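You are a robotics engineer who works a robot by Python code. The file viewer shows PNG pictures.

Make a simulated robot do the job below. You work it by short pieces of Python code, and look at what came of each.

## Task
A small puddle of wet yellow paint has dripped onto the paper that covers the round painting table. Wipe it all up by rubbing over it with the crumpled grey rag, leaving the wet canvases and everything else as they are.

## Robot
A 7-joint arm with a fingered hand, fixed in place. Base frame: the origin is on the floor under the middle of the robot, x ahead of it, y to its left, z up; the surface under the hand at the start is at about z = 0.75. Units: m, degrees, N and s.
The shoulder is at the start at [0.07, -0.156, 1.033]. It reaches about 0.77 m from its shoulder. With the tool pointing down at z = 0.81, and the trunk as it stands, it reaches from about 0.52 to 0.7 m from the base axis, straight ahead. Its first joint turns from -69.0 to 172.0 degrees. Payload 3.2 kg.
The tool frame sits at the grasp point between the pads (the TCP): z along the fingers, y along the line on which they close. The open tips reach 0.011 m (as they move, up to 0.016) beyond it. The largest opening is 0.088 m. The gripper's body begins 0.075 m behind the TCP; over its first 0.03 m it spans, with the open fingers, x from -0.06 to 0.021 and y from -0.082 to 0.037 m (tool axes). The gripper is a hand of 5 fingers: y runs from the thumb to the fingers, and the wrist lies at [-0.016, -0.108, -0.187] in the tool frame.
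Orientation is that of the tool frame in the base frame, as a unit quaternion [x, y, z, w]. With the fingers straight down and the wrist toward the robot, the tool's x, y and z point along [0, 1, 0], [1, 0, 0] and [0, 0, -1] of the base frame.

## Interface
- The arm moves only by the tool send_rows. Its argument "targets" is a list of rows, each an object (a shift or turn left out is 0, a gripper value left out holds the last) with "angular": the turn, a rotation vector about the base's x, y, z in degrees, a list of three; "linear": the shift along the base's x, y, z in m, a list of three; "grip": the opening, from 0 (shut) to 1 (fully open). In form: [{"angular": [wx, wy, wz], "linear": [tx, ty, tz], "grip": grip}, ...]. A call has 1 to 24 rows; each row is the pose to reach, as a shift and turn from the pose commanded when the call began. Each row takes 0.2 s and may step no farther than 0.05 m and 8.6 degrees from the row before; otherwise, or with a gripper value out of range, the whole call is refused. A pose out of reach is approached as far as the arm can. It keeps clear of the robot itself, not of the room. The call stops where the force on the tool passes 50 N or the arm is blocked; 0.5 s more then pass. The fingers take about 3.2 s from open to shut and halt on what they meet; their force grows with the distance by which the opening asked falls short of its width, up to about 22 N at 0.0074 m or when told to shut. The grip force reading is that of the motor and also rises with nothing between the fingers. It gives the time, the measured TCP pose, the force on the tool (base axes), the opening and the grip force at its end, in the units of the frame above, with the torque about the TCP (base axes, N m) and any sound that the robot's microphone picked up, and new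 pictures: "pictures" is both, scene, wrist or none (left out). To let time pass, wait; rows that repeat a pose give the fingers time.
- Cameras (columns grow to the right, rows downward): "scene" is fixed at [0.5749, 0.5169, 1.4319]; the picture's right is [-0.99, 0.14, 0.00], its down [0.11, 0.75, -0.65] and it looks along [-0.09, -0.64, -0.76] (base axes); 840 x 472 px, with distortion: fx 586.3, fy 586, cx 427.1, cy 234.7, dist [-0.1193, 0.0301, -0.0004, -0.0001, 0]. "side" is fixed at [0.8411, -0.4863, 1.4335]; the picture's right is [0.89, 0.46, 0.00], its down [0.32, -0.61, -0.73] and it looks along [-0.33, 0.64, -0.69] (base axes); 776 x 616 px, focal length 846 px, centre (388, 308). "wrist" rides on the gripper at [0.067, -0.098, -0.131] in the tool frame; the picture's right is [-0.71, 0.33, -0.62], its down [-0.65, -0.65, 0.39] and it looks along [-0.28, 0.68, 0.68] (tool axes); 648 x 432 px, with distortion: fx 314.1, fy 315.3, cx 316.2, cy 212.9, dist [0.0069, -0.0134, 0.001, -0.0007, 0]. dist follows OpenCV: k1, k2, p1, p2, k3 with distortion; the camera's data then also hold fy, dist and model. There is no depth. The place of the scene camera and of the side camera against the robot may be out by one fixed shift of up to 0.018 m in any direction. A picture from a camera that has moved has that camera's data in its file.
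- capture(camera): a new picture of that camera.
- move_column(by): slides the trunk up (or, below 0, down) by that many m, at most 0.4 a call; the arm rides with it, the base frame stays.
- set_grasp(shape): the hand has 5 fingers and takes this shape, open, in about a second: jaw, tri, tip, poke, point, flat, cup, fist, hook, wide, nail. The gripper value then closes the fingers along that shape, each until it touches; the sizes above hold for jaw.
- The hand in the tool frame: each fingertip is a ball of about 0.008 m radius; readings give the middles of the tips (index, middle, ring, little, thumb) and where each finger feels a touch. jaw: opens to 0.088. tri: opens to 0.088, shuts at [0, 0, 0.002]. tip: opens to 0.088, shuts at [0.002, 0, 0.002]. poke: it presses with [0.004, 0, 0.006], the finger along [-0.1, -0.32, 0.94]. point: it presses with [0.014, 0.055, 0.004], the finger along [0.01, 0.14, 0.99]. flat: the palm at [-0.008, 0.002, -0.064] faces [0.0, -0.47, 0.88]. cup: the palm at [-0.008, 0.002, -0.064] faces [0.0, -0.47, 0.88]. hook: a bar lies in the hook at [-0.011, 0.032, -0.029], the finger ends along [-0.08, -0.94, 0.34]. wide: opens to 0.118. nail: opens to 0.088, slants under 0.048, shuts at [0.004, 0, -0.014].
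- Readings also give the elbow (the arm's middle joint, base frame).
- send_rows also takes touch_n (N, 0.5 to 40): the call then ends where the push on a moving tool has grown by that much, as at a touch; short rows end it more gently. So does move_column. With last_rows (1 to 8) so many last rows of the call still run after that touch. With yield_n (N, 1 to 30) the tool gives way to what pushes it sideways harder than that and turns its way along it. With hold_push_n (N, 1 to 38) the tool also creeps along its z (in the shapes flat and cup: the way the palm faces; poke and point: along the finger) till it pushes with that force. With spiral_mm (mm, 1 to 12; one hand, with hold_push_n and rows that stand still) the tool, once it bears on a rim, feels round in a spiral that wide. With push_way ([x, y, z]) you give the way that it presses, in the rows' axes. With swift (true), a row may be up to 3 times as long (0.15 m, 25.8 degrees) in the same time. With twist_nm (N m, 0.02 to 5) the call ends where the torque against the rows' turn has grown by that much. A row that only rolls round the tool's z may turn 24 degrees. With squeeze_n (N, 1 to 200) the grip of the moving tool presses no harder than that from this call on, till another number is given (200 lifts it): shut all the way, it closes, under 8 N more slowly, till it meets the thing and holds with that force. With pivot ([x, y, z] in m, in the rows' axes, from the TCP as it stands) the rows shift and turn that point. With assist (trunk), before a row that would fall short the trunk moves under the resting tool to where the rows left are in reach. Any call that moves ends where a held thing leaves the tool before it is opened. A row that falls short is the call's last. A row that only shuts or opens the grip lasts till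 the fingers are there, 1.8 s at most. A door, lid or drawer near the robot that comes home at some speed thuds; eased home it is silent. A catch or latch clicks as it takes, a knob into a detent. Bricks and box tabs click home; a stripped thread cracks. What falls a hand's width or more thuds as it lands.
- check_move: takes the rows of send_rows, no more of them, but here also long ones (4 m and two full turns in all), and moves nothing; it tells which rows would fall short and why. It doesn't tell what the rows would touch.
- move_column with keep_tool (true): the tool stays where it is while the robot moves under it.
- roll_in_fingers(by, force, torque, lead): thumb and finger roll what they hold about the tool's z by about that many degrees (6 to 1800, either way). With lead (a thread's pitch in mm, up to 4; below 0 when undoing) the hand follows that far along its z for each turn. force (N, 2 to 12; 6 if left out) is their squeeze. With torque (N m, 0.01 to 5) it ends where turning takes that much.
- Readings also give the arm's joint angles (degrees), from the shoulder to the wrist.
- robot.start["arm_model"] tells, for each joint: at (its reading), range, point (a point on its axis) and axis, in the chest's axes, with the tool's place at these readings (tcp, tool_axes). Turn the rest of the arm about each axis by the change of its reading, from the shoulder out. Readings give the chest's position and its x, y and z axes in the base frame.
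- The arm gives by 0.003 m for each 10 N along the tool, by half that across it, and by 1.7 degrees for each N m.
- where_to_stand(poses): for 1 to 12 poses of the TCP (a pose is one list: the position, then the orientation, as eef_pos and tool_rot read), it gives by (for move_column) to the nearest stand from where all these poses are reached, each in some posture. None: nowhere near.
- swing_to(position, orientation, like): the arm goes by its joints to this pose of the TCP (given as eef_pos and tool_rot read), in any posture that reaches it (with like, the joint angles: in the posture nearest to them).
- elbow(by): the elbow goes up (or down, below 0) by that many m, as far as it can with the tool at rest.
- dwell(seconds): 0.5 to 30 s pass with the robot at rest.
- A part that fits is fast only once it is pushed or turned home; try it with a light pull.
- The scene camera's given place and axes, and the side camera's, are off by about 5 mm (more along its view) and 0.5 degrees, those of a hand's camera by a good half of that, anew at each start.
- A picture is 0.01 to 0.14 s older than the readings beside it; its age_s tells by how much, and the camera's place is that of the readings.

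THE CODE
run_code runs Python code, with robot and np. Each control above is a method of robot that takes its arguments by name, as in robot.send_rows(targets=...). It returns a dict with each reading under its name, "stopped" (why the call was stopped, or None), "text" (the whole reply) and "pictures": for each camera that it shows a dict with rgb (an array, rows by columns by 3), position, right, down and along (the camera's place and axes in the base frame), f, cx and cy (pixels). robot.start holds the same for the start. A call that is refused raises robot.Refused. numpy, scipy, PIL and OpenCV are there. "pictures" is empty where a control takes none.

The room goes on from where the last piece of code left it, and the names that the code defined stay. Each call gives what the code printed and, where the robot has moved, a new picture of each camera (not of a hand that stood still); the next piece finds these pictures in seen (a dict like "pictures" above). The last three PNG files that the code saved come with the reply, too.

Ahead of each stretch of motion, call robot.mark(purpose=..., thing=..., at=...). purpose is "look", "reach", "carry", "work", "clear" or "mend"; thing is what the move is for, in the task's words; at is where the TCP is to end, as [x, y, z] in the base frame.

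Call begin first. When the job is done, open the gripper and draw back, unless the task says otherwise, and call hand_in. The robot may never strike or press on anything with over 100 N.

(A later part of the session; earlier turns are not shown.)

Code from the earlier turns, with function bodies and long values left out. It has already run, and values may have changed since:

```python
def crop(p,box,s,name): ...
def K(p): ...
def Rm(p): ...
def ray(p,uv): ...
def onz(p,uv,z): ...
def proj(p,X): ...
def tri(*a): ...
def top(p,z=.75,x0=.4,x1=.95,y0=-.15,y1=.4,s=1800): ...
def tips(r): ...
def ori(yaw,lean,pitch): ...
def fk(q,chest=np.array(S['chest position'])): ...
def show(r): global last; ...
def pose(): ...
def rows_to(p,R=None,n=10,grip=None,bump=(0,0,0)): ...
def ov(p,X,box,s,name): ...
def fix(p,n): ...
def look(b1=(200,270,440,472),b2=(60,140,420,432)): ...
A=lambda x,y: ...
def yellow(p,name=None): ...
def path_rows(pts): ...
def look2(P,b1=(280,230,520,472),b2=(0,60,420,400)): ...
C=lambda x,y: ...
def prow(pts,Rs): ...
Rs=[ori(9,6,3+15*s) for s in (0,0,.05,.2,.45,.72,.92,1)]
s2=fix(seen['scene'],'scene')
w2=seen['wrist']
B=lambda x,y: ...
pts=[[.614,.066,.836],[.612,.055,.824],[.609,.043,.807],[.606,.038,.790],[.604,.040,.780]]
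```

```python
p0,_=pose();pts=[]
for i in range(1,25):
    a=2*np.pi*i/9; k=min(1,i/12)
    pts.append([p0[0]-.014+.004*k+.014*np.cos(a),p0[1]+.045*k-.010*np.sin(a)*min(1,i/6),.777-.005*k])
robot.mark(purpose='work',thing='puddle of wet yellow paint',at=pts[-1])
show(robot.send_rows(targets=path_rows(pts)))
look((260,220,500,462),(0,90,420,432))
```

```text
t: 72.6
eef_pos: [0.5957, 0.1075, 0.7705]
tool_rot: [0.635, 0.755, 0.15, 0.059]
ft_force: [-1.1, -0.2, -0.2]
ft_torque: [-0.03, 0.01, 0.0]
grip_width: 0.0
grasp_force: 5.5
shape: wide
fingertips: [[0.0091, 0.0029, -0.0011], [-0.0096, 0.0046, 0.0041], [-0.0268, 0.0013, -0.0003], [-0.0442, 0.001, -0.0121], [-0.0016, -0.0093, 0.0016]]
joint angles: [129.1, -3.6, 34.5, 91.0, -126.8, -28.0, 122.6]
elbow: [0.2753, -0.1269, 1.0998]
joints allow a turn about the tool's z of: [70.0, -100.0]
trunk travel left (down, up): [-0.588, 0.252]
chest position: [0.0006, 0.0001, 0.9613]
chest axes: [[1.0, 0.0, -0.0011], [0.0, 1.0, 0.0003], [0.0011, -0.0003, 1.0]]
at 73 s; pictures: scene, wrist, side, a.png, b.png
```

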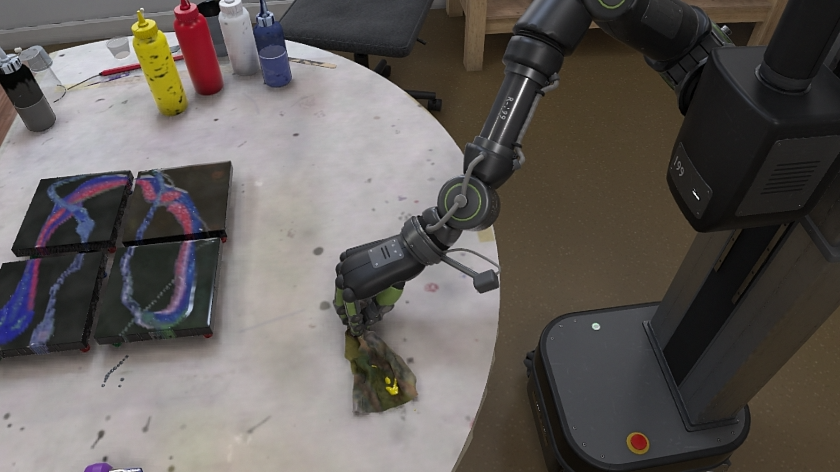

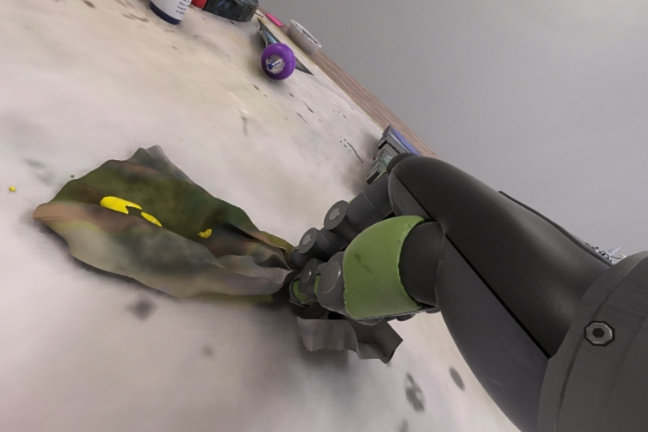

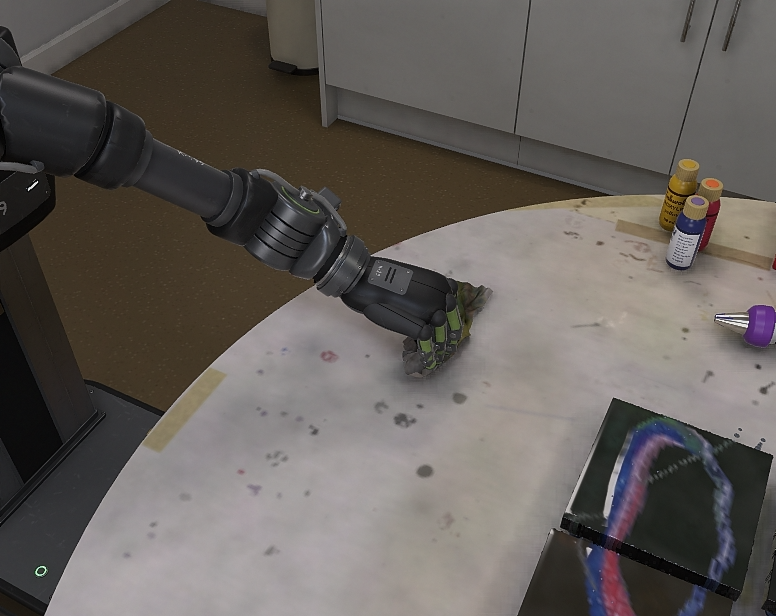

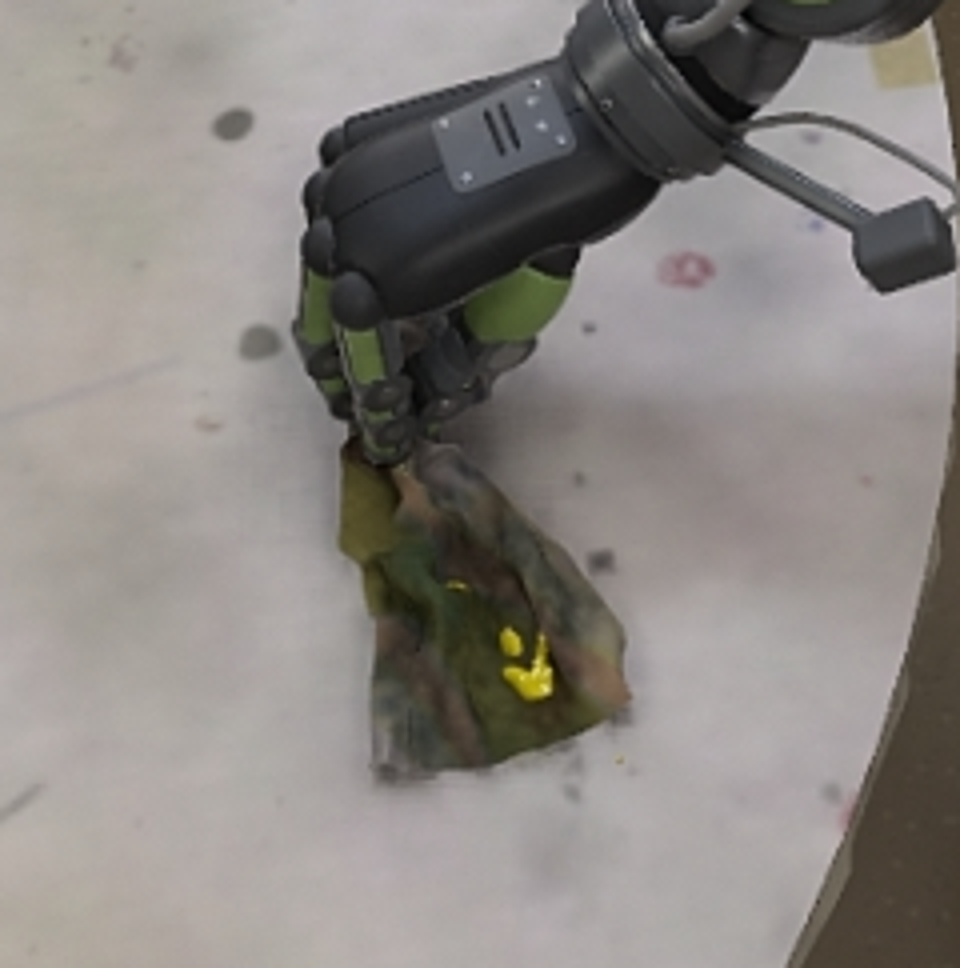

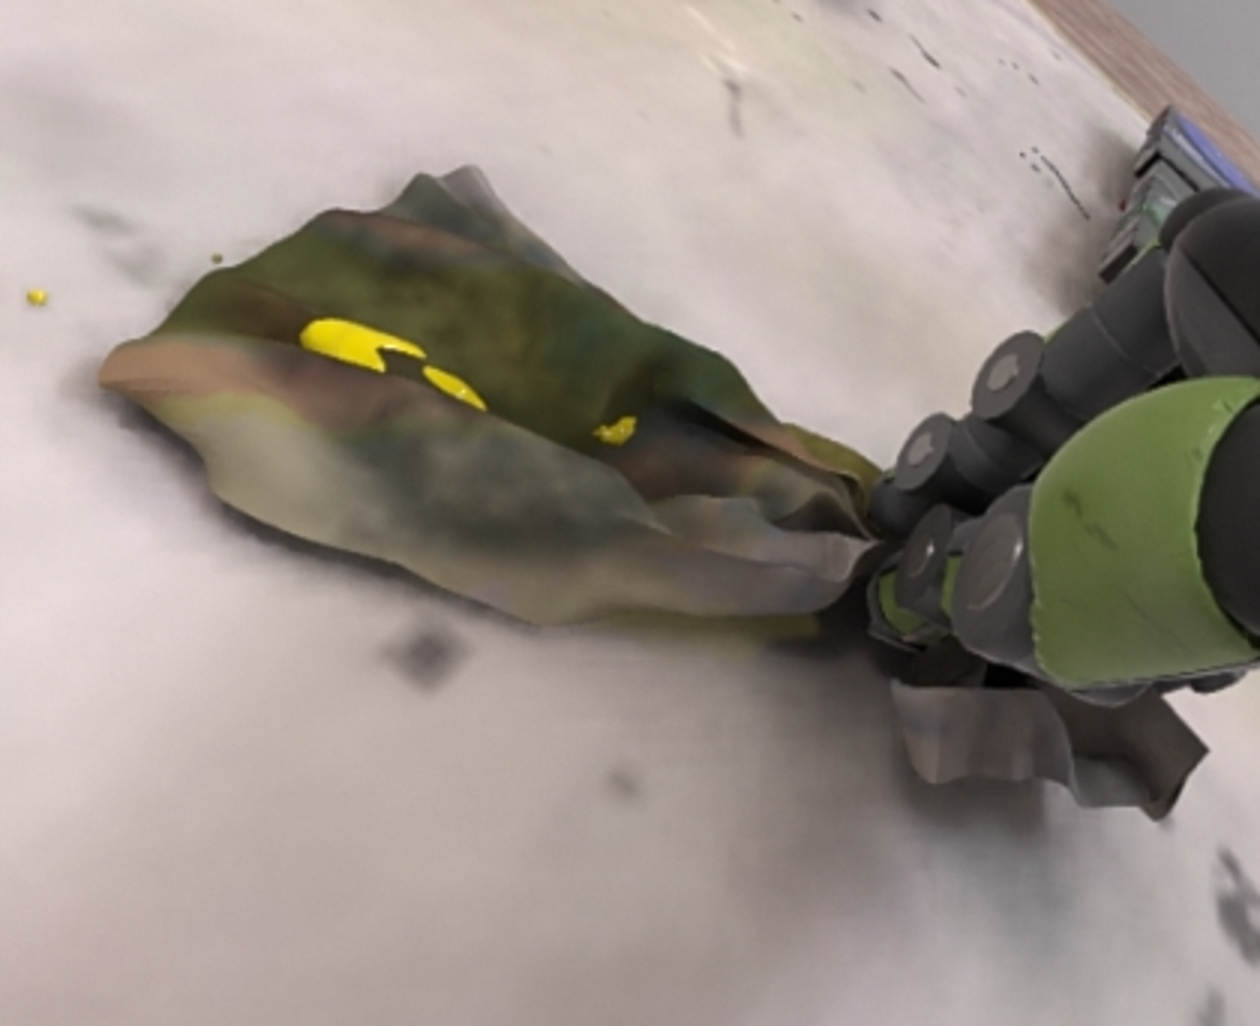

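```python
from scipy.interpolate import PchipInterpolator
def spline(keys):
    p0,_=pose(); t=[0]+[k[0] for k in keys]; P=[p0]+[k[1:] for k in keys]
    f=PchipInterpolator(t,np.array(P)); return [f(i).tolist() for i in range(1,t[-1]+1)]
pts=spline([(3,.570,.120,.771),(6,.562,.152,.771),(10,.574,.110,.771),(14,.582,.148,.771),(19,.598,.085,.771),(24,.606,.125,.771)])
robot.mark(purpose='work',thing='puddle of wet yellow paint',at=pts[-1])
print(robot.check_move(targets=path_rows(pts))['text'])
show(robot.send_rows(targets=path_rows(pts)))
look((260,220,500,462),(0,90,420,432))
```

```text
every row is in reach
fingertips at the last pose, as now bent (base frame): [[0.607, 0.132, 0.774], [0.614, 0.115, 0.768], [0.612, 0.097, 0.769], [0.612, 0.079, 0.78], [0.598, 0.121, 0.767]]
t: 78.4
eef_pos: [0.6062, 0.123, 0.7717]
tool_rot: [0.635, 0.755, 0.151, 0.06]
ft_force: [-0.1, 0.7, 0.6]
ft_torque: [0.0, 0.0, -0.02]
grip_width: 0.0
grasp_force: 5.1
shape: wide
fingertips: [[0.0091, 0.0029, -0.0011], [-0.0096, 0.0046, 0.0041], [-0.0268, 0.0013, -0.0003], [-0.0442, 0.001, -0.0121], [-0.0016, -0.0093, 0.0016]]
joint angles: [127.2, -7.2, 34.2, 85.2, -121.3, -26.8, 118.6]
elbow: [0.2784, -0.1104, 1.0904]
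joints allow a turn about the tool's z of: [50.0, -90.0]
trunk travel left (down, up): [-0.588, 0.252]
chest position: [0.0011, -0.0015, 0.9622]
chest axes: [[1.0, 0.0, -0.0009], [0.0, 1.0, 0.0005], [0.0009, -0.0005, 1.0]]
at 79 s; pictures: scene, wrist, side, a.png, b.png
```

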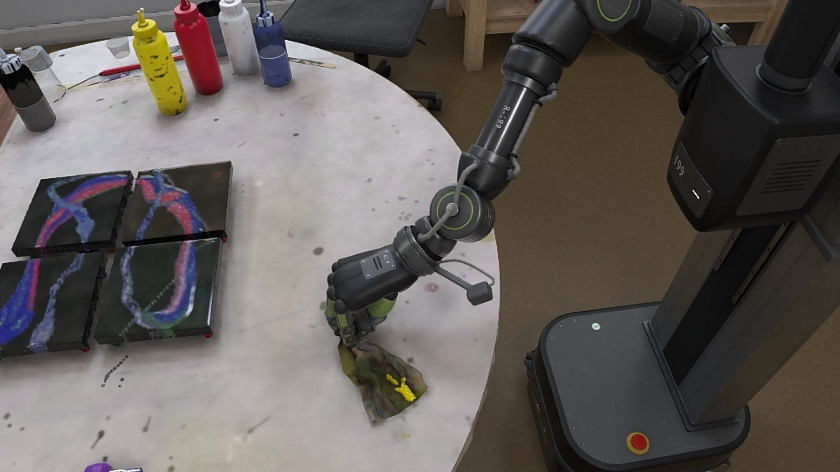

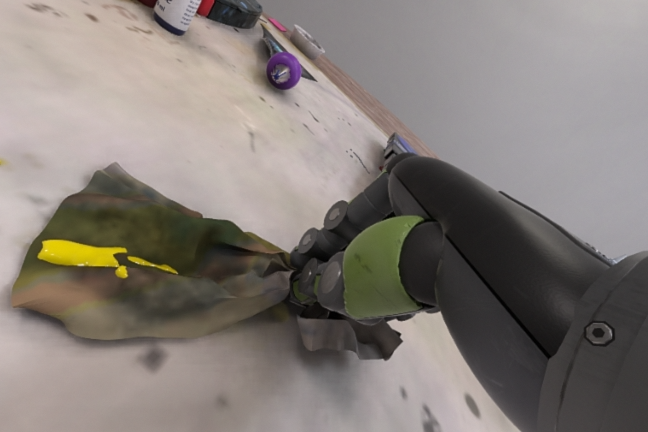

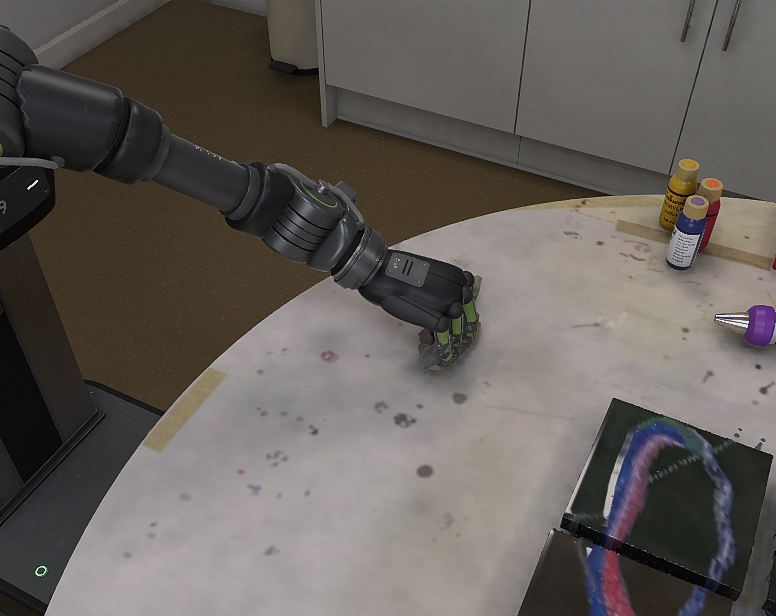

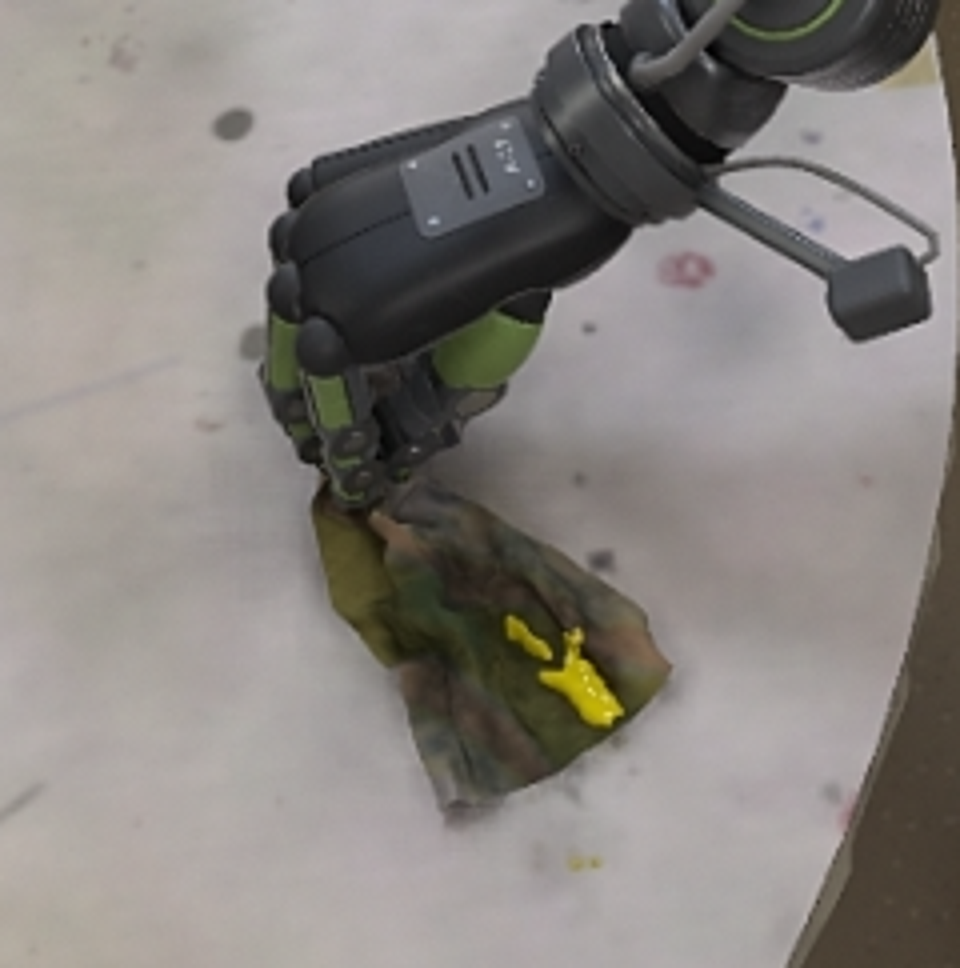

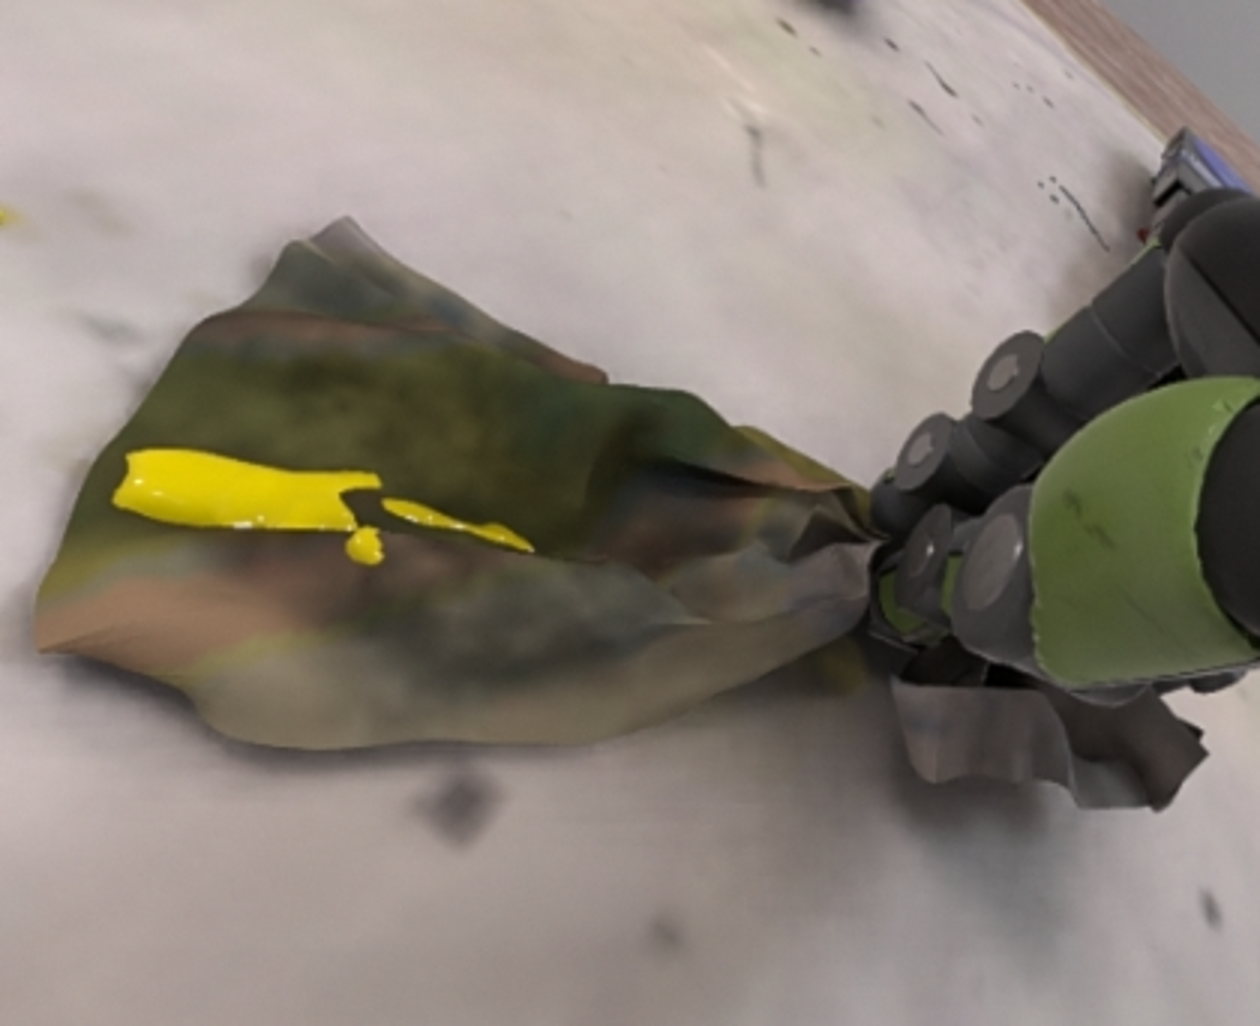

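```python
def ycount(p):
    im=p['rgb'].astype(int); return int(((im[...,0]>150)&(im[...,1]>140)&(im[...,2]<80)).sum())
print(ycount(seen['wrist']))
for k in range(3):
    last=robot.dwell(seconds=2)
    r=robot.capture(camera='wrist');print(last['t'],ycount(r['pictures']['wrist']))
look((260,220,500,462),(0,90,420,432))
```

```text
1783
80.8 1805
82.8 1744
84.8 1840
at 85 s; pictures: scene, wrist, side, a.png, b.png
```

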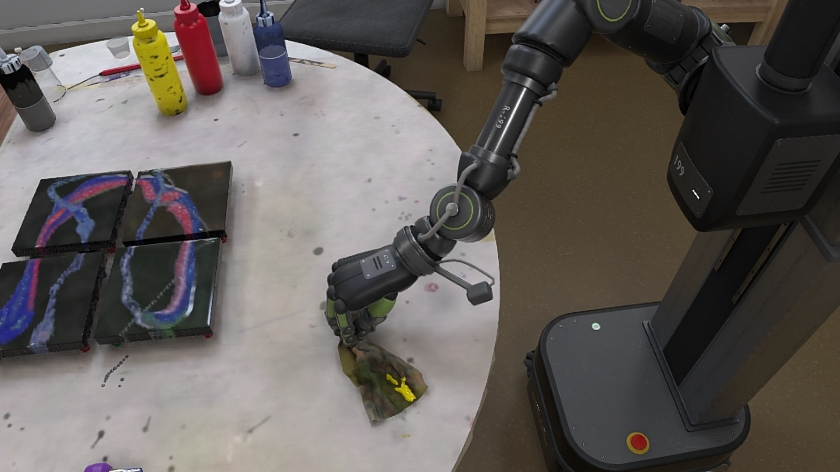

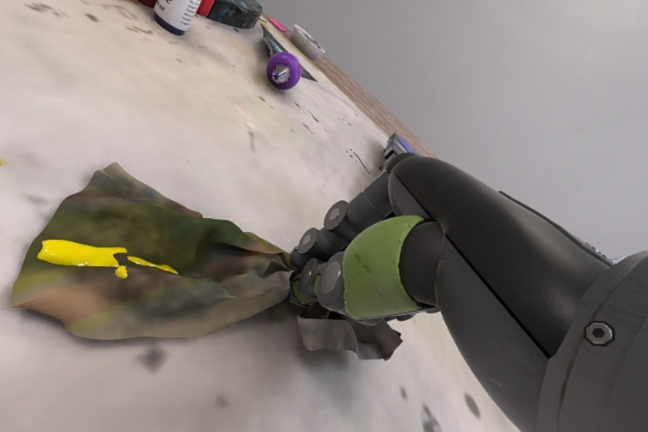

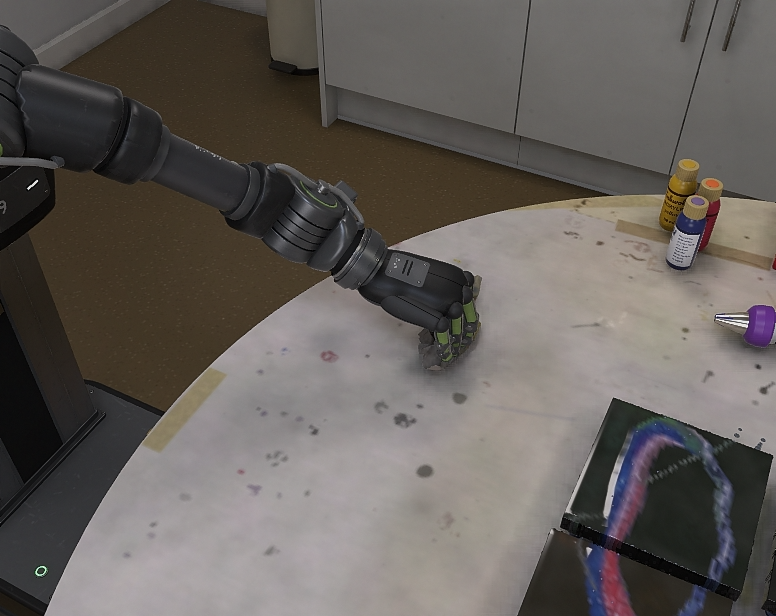

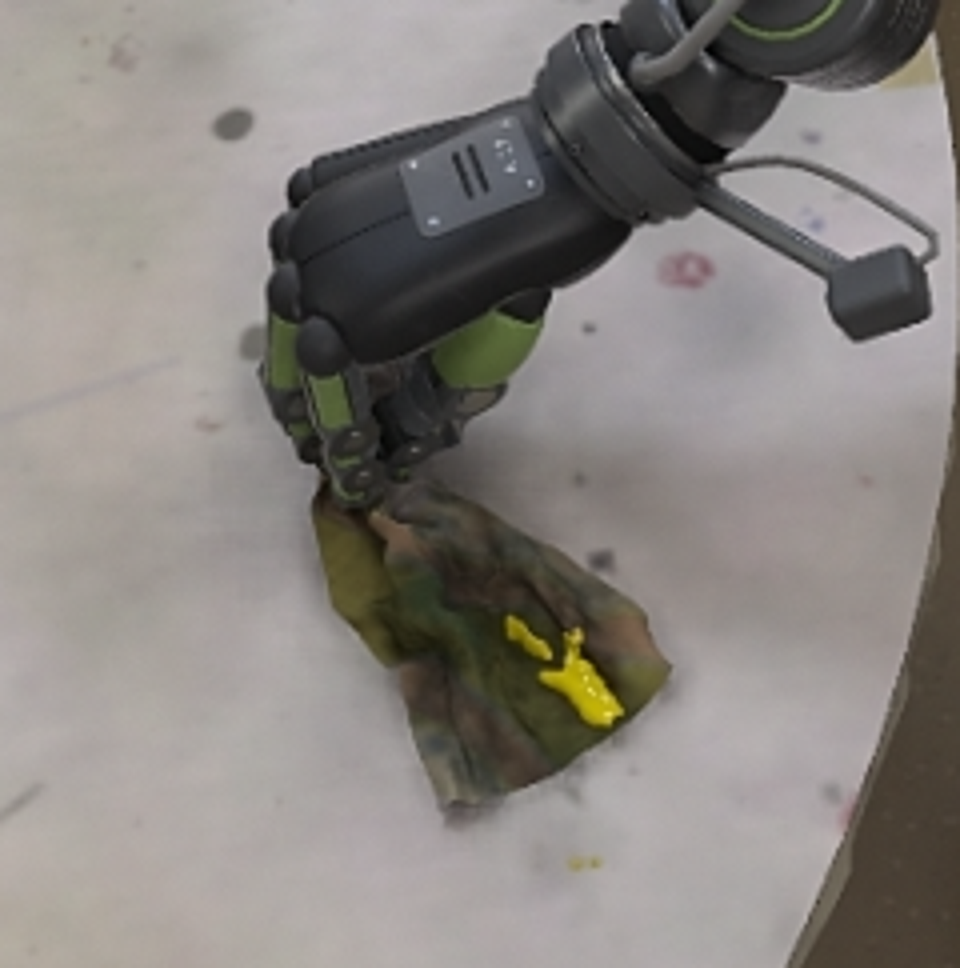

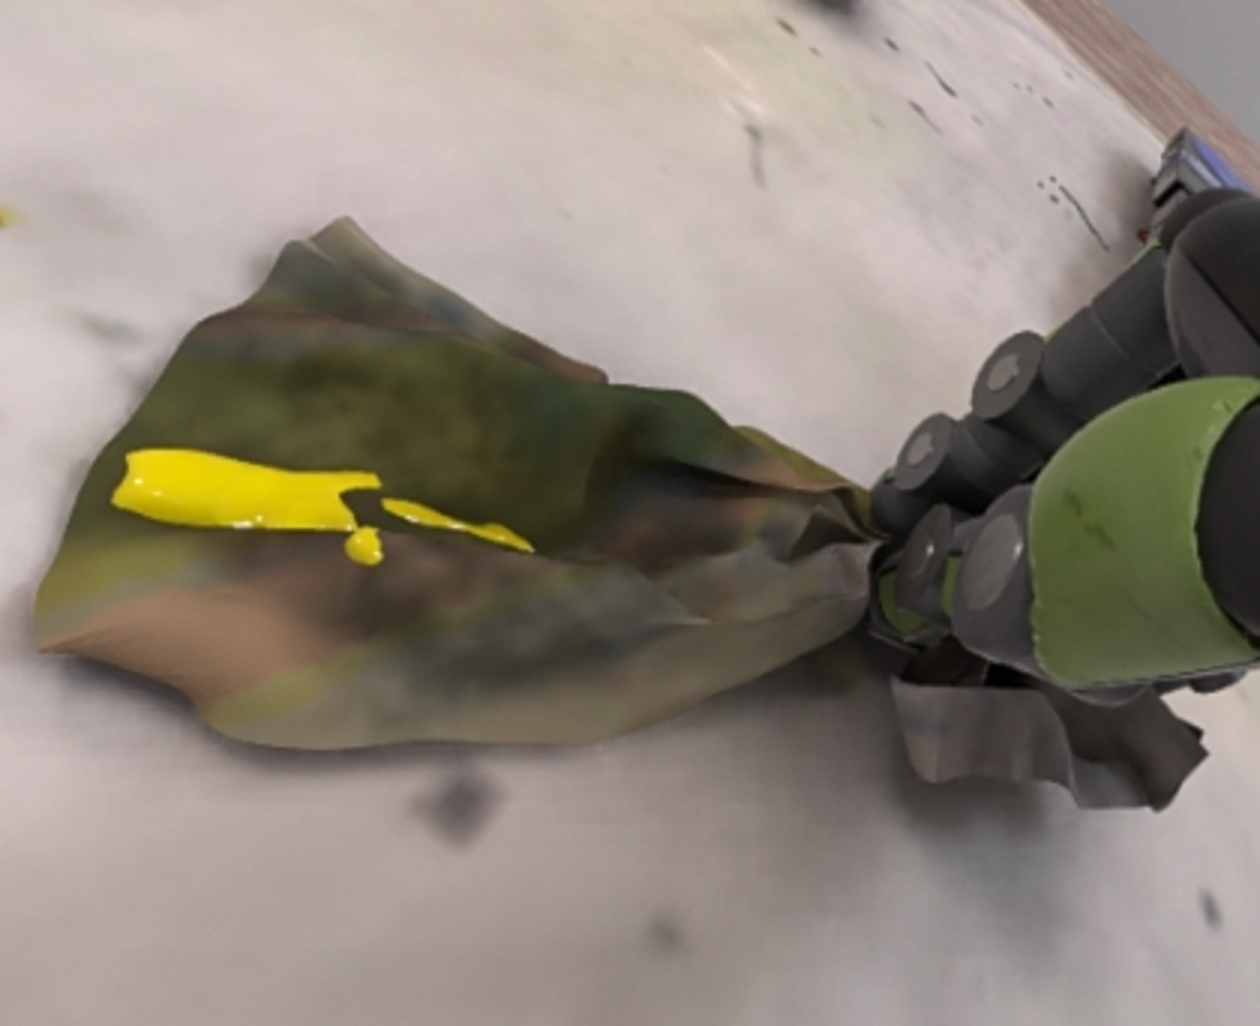

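```python
pts=spline([(2,.604,.126,.788),(5,.594,.143,.835),(8,.578,.172,.878),(10,.572,.185,.890)])
Rs=[ori(9,6,18-10*(i/10)) for i in range(1,11)]
robot.mark(purpose='work',thing='puddle of wet yellow paint',at=pts[-1])
print(robot.check_move(targets=prow(pts,Rs))['text'])
show(robot.send_rows(targets=prow(pts,Rs)))
look((280,230,520,472),(0,90,420,432))
crop(robot.capture(camera='side')['pictures']['side'],(350,220,540,380),6,'c.png')
```

```text
every row is in reach
fingertips at the last pose, as now bent (base frame): [[0.573, 0.194, 0.892], [0.579, 0.177, 0.886], [0.577, 0.159, 0.887], [0.58, 0.141, 0.898], [0.563, 0.183, 0.887]]
t: 87.3
eef_pos: [0.5698, 0.1862, 0.8898]
tool_rot: [0.643, 0.761, 0.088, 0.004]
ft_force: [0.3, -0.5, 0.9]
ft_torque: [0.01, 0.04, -0.03]
grip_width: 0.0
grasp_force: 5.7
shape: wide
fingertips: [[0.0091, 0.0029, -0.0011], [-0.0096, 0.0046, 0.0041], [-0.0268, 0.0013, -0.0003], [-0.0442, 0.001, -0.0121], [-0.0016, -0.0093, 0.0016]]
joint angles: [134.4, -7.7, 50.6, 72.2, -71.4, -42.0, 69.2]
elbow: [0.2553, -0.0996, 1.1221]
joints allow a turn about the tool's z of: [10.0, -80.0]
trunk travel left (down, up): [-0.588, 0.252]
chest position: [0.0002, -0.0002, 0.9634]
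chest axes: [[1.0, 0.0, -0.0009], [0.0, 1.0, 0.0001], [0.0009, -0.0001, 1.0]]
at 88 s; pictures: scene, wrist, side, a.png, b.png, c.png
```

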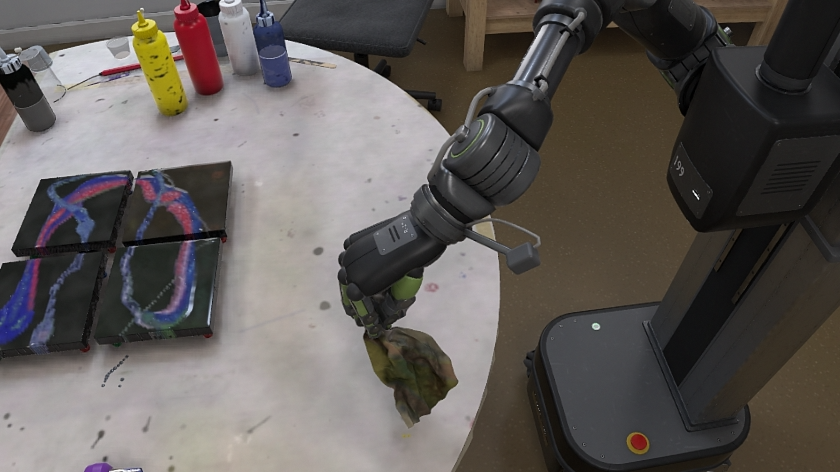

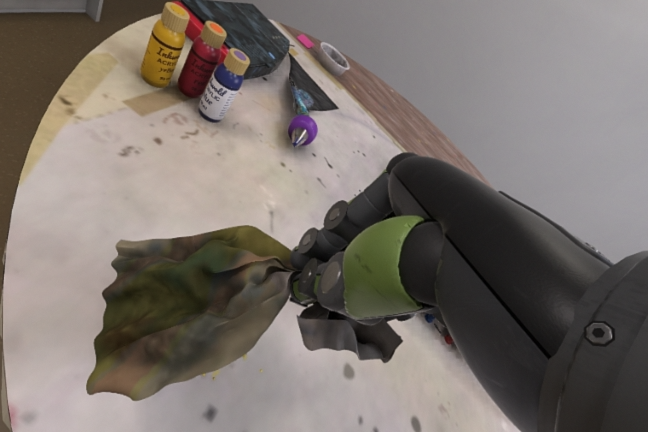

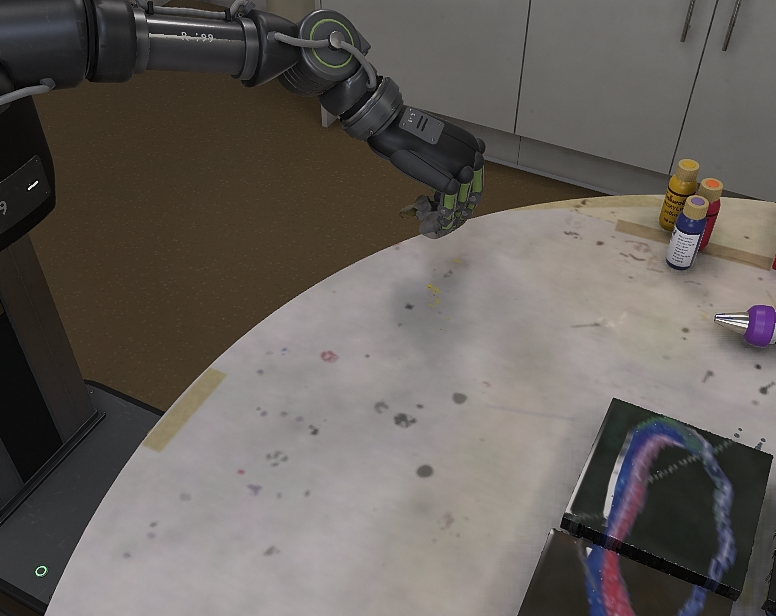

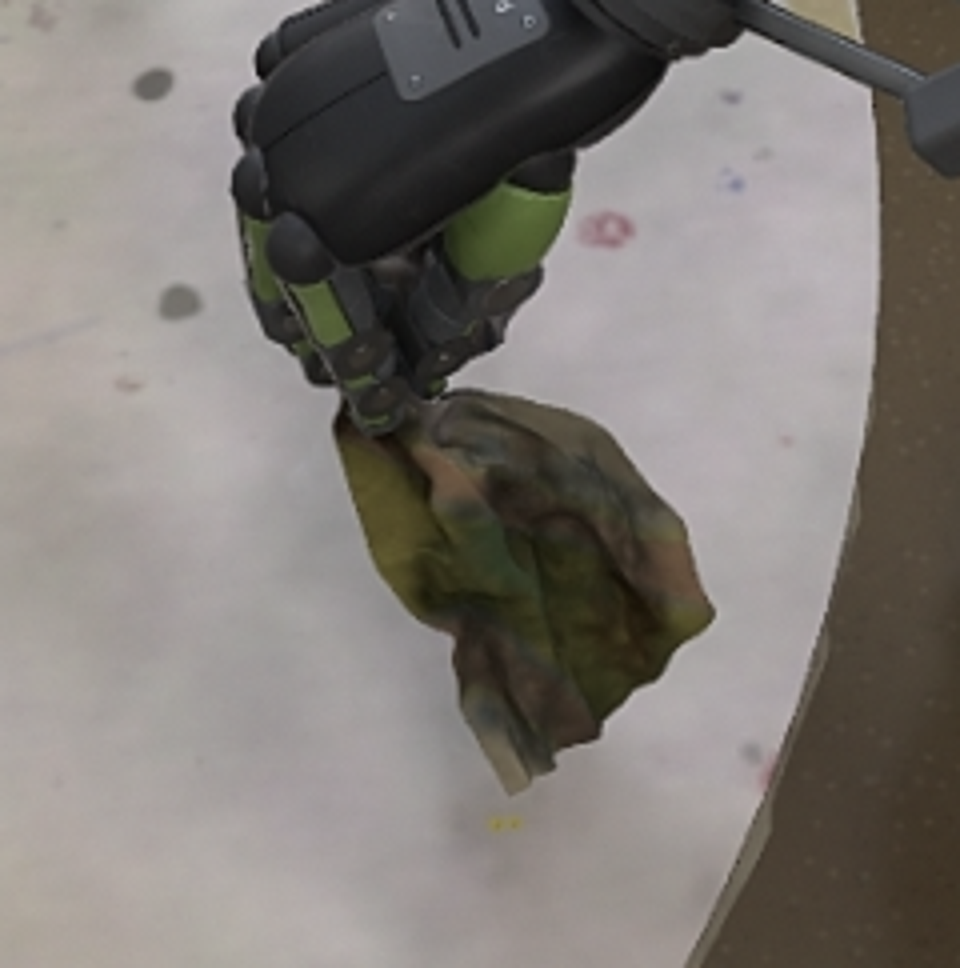

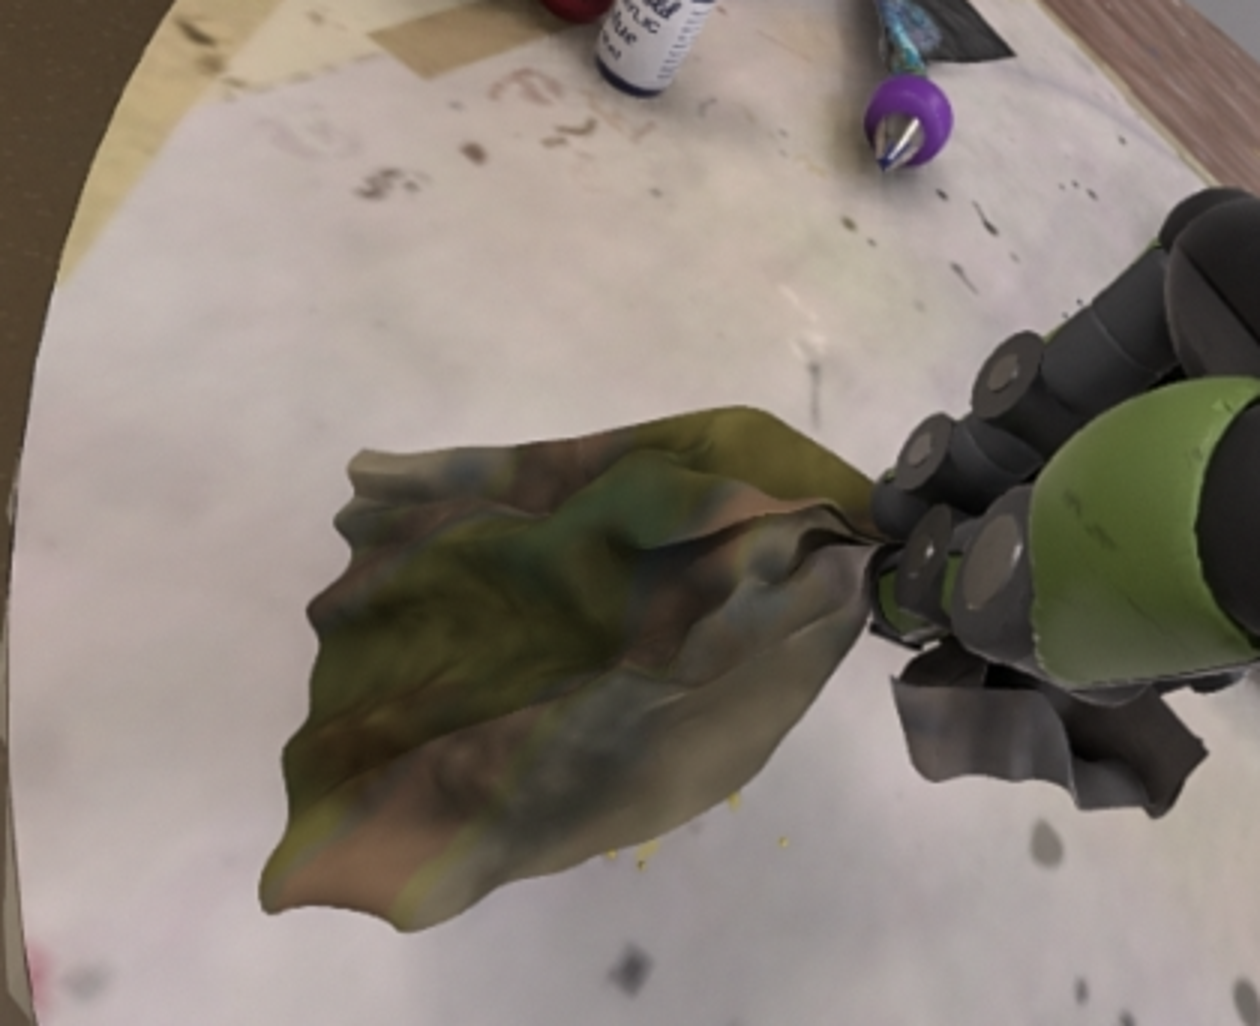

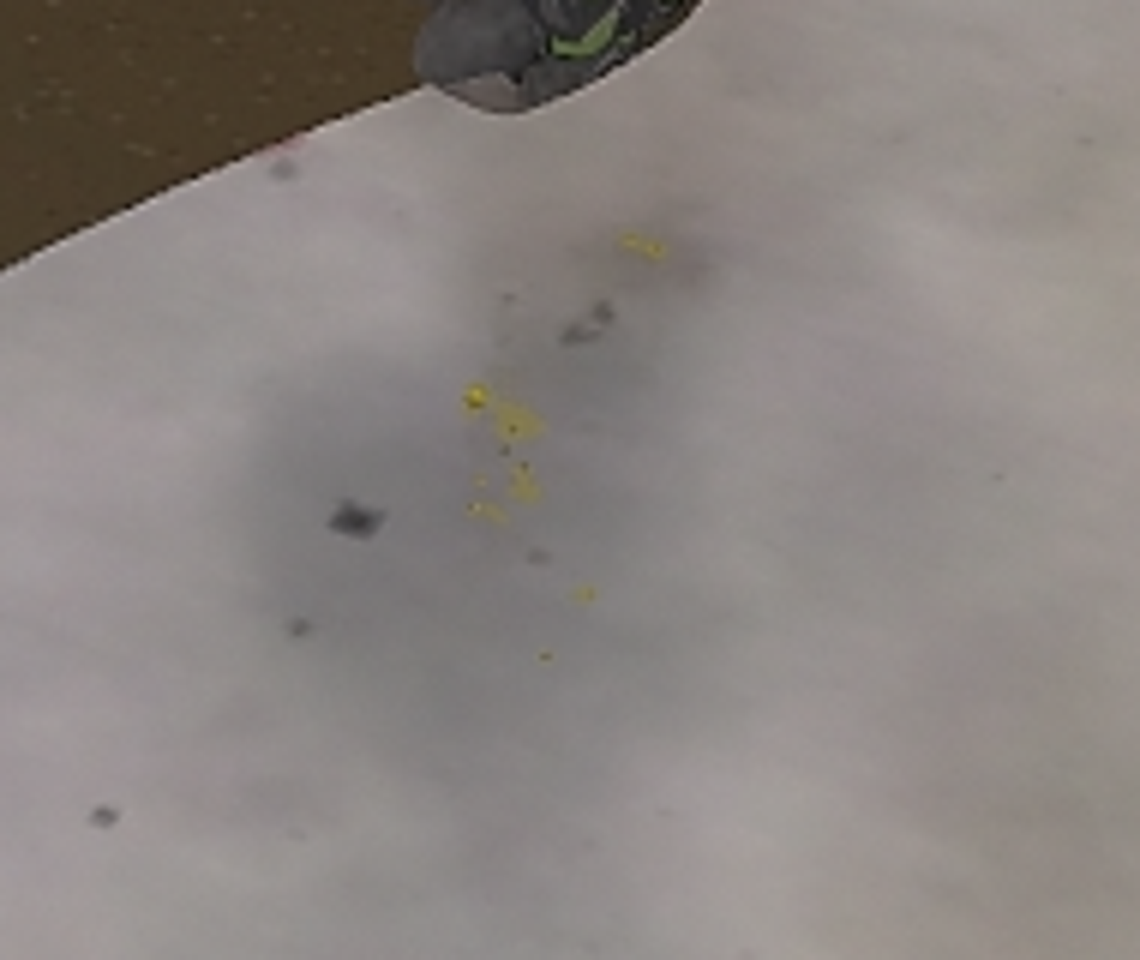

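```python
s2=fix(seen['scene'],'scene');w2=seen['wrist'];d2=fix(seen['side'],'side');C=lambda x,y:(350+x/6-.42,220+y/6-.42)
print(tri((s2,A(716,615)),(w2,B(265,905))),tri((s2,A(513,797)),(w2,B(357,452))))
for u in [(640,245),(476,397),(518,422),(525,485),(480,510),(585,594),(546,657)]: print(onz(d2,C(*u),.751).round(3))
for yaw in (0,-6,-12):
    R=ori(yaw,6,10)
    print(robot.check_move(targets=prow([[.575,.2,.85],[.58,.19,.82],[.585,.165,.77],[.57,.17,.77],[.59,.09,.77]],[R]*5))['text'])
```

```text
(array([0.4834, 0.2268, 0.813 ]), [array([ 0.0003, -0.0002,  0.0001]), array([-0.0003,  0.0002, -0.0001])]) (array([0.5452, 0.2765, 0.8209]), [array([-0.0012,  0.0009, -0.0003]), array([ 0.0012, -0.0009,  0.0003])])
[0.545 0.259 0.751]
[0.535 0.201 0.751]
[0.545 0.199 0.751]
[0.554 0.183 0.751]
[0.549 0.172 0.751]
[0.577 0.16  0.751]
[0.577 0.142 0.751]
every row is in reach
fingertips at the last pose, as now bent (base frame): [[0.595, 0.098, 0.772], [0.598, 0.079, 0.766], [0.593, 0.062, 0.768], [0.592, 0.044, 0.779], [0.584, 0.088, 0.766]]
every row is in reach
fingertips at the last pose, as now bent (base frame): [[0.596, 0.098, 0.772], [0.597, 0.079, 0.766], [0.591, 0.062, 0.768], [0.588, 0.044, 0.779], [0.584, 0.089, 0.766]]
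every row is in reach
fingertips at the last pose, as now bent (base frame): [[0.596, 0.097, 0.772], [0.596, 0.078, 0.766], [0.588, 0.062, 0.768], [0.583, 0.045, 0.779], [0.584, 0.09, 0.766]]
at 88 s; pictures: scene, wrist, side
```

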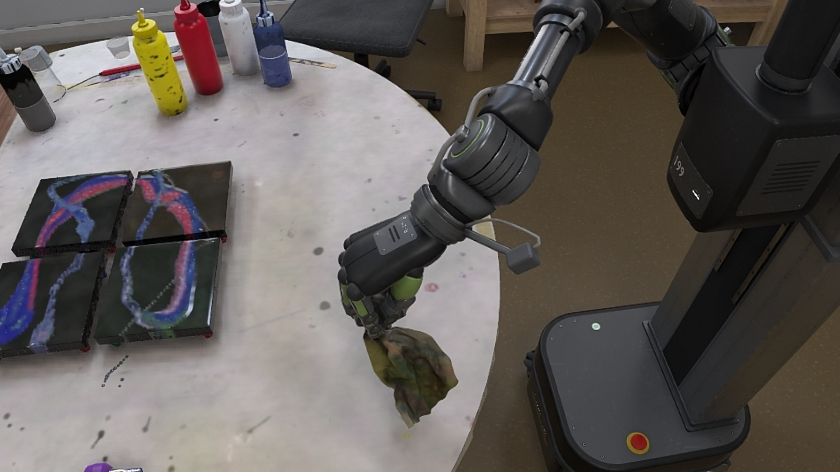

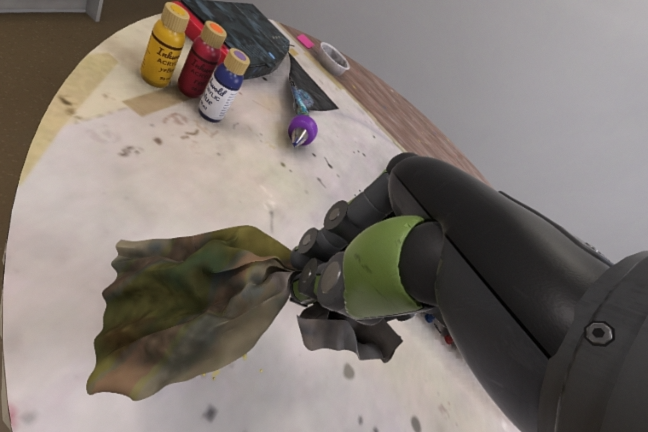

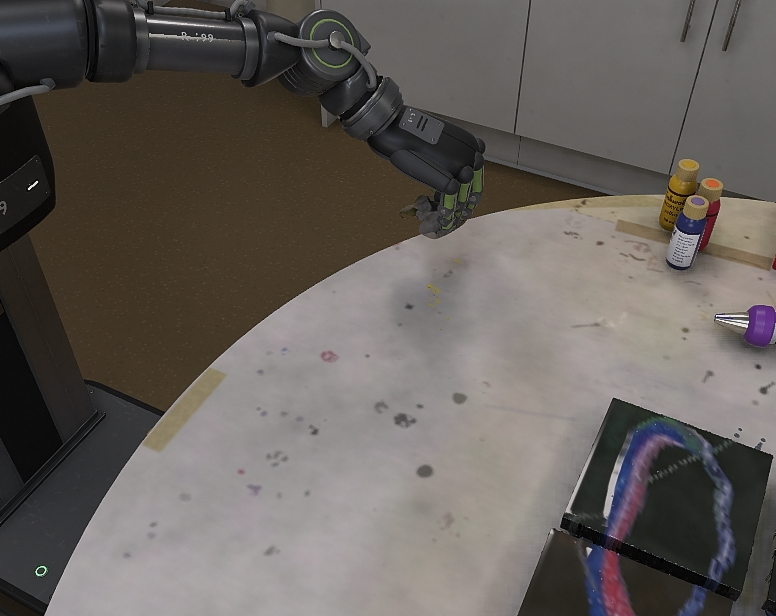

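```python
pts=spline([(2,.572,.192,.874),(5,.579,.200,.822),(8,.583,.178,.774)])
Rs=[ori(9-15*s,6,8+2*s) for s in (.1,.35,.65,.9,1,1,1,1)]
for i in range(1,17):
    a=2*np.pi*i/8
    pts.append([.583-.012*i/16+.008*np.sin(a),.171-.030*i/16+.007*np.cos(a),.772]);Rs.append(Rs[-1])
robot.mark(purpose='work',thing='puddle of wet yellow paint',at=[.592,.066,.772])
show(robot.send_rows(targets=prow(pts,Rs),pictures='scene'))
crop(last['pictures']['scene'],(280,230,520,472),4,'c.png')
if not last['stopped']:
    pts=[]
    for i in range(1,25):
        a=2*np.pi*i/8;u=i/24
        pts.append([.570+.022*u*u+.008*np.sin(a),.141-.078*u+.007*np.cos(a),.772])
    show(robot.send_rows(targets=path_rows(pts)))
look((280,230,520,472),(0,90,420,432))
```

```text
t: 93.2
eef_pos: [0.573, 0.1463, 0.7724]
tool_rot: [0.737, 0.668, 0.095, 0.033]
ft_force: [-0.1, 0.1, -0.3]
ft_torque: [0.02, -0.01, 0.03]
grip_width: 0.0
grasp_force: 6.1
shape: wide
fingertips: [[0.0091, 0.0029, -0.0011], [-0.0096, 0.0046, 0.0041], [-0.0268, 0.0013, -0.0003], [-0.0442, 0.001, -0.0121], [-0.0016, -0.0093, 0.0016]]
joint angles: [123.3, -9.1, 46.6, 80.2, -100.0, -48.0, 106.3]
elbow: [0.2805, -0.0957, 1.0802]
joints allow a turn about the tool's z of: [30.0, -40.0]
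trunk travel left (down, up): [-0.588, 0.252]
chest position: [0.0003, -0.0003, 0.9634]
chest axes: [[1.0, 0.0, -0.0009], [0.0, 1.0, 0.0002], [0.0009, -0.0002, 1.0]]
t: 99.1
eef_pos: [0.5918, 0.0701, 0.7729]
tool_rot: [0.737, 0.668, 0.095, 0.033]
ft_force: [-0.5, 0.6, 0.1]
ft_torque: [0.0, -0.02, -0.03]
grip_width: 0.0
grasp_force: 5.2
shape: wide
fingertips: [[0.0091, 0.0029, -0.0011], [-0.0096, 0.0046, 0.0041], [-0.0268, 0.0013, -0.0003], [-0.0442, 0.001, -0.0121], [-0.0016, -0.0093, 0.0016]]
joint angles: [127.1, 1.6, 40.4, 89.1, -104.9, -41.0, 106.8]
elbow: [0.2816, -0.1434, 1.0977]
joints allow a turn about the tool's z of: [70.0, -40.0]
trunk travel left (down, up): [-0.588, 0.252]
chest position: [0.0003, -0.0005, 0.9638]
chest axes: [[1.0, 0.0, -0.0009], [0.0, 1.0, 0.0004], [0.0009, -0.0004, 1.0]]
at 100 s; pictures: scene, wrist, side, c.png, a.png, b.png
```

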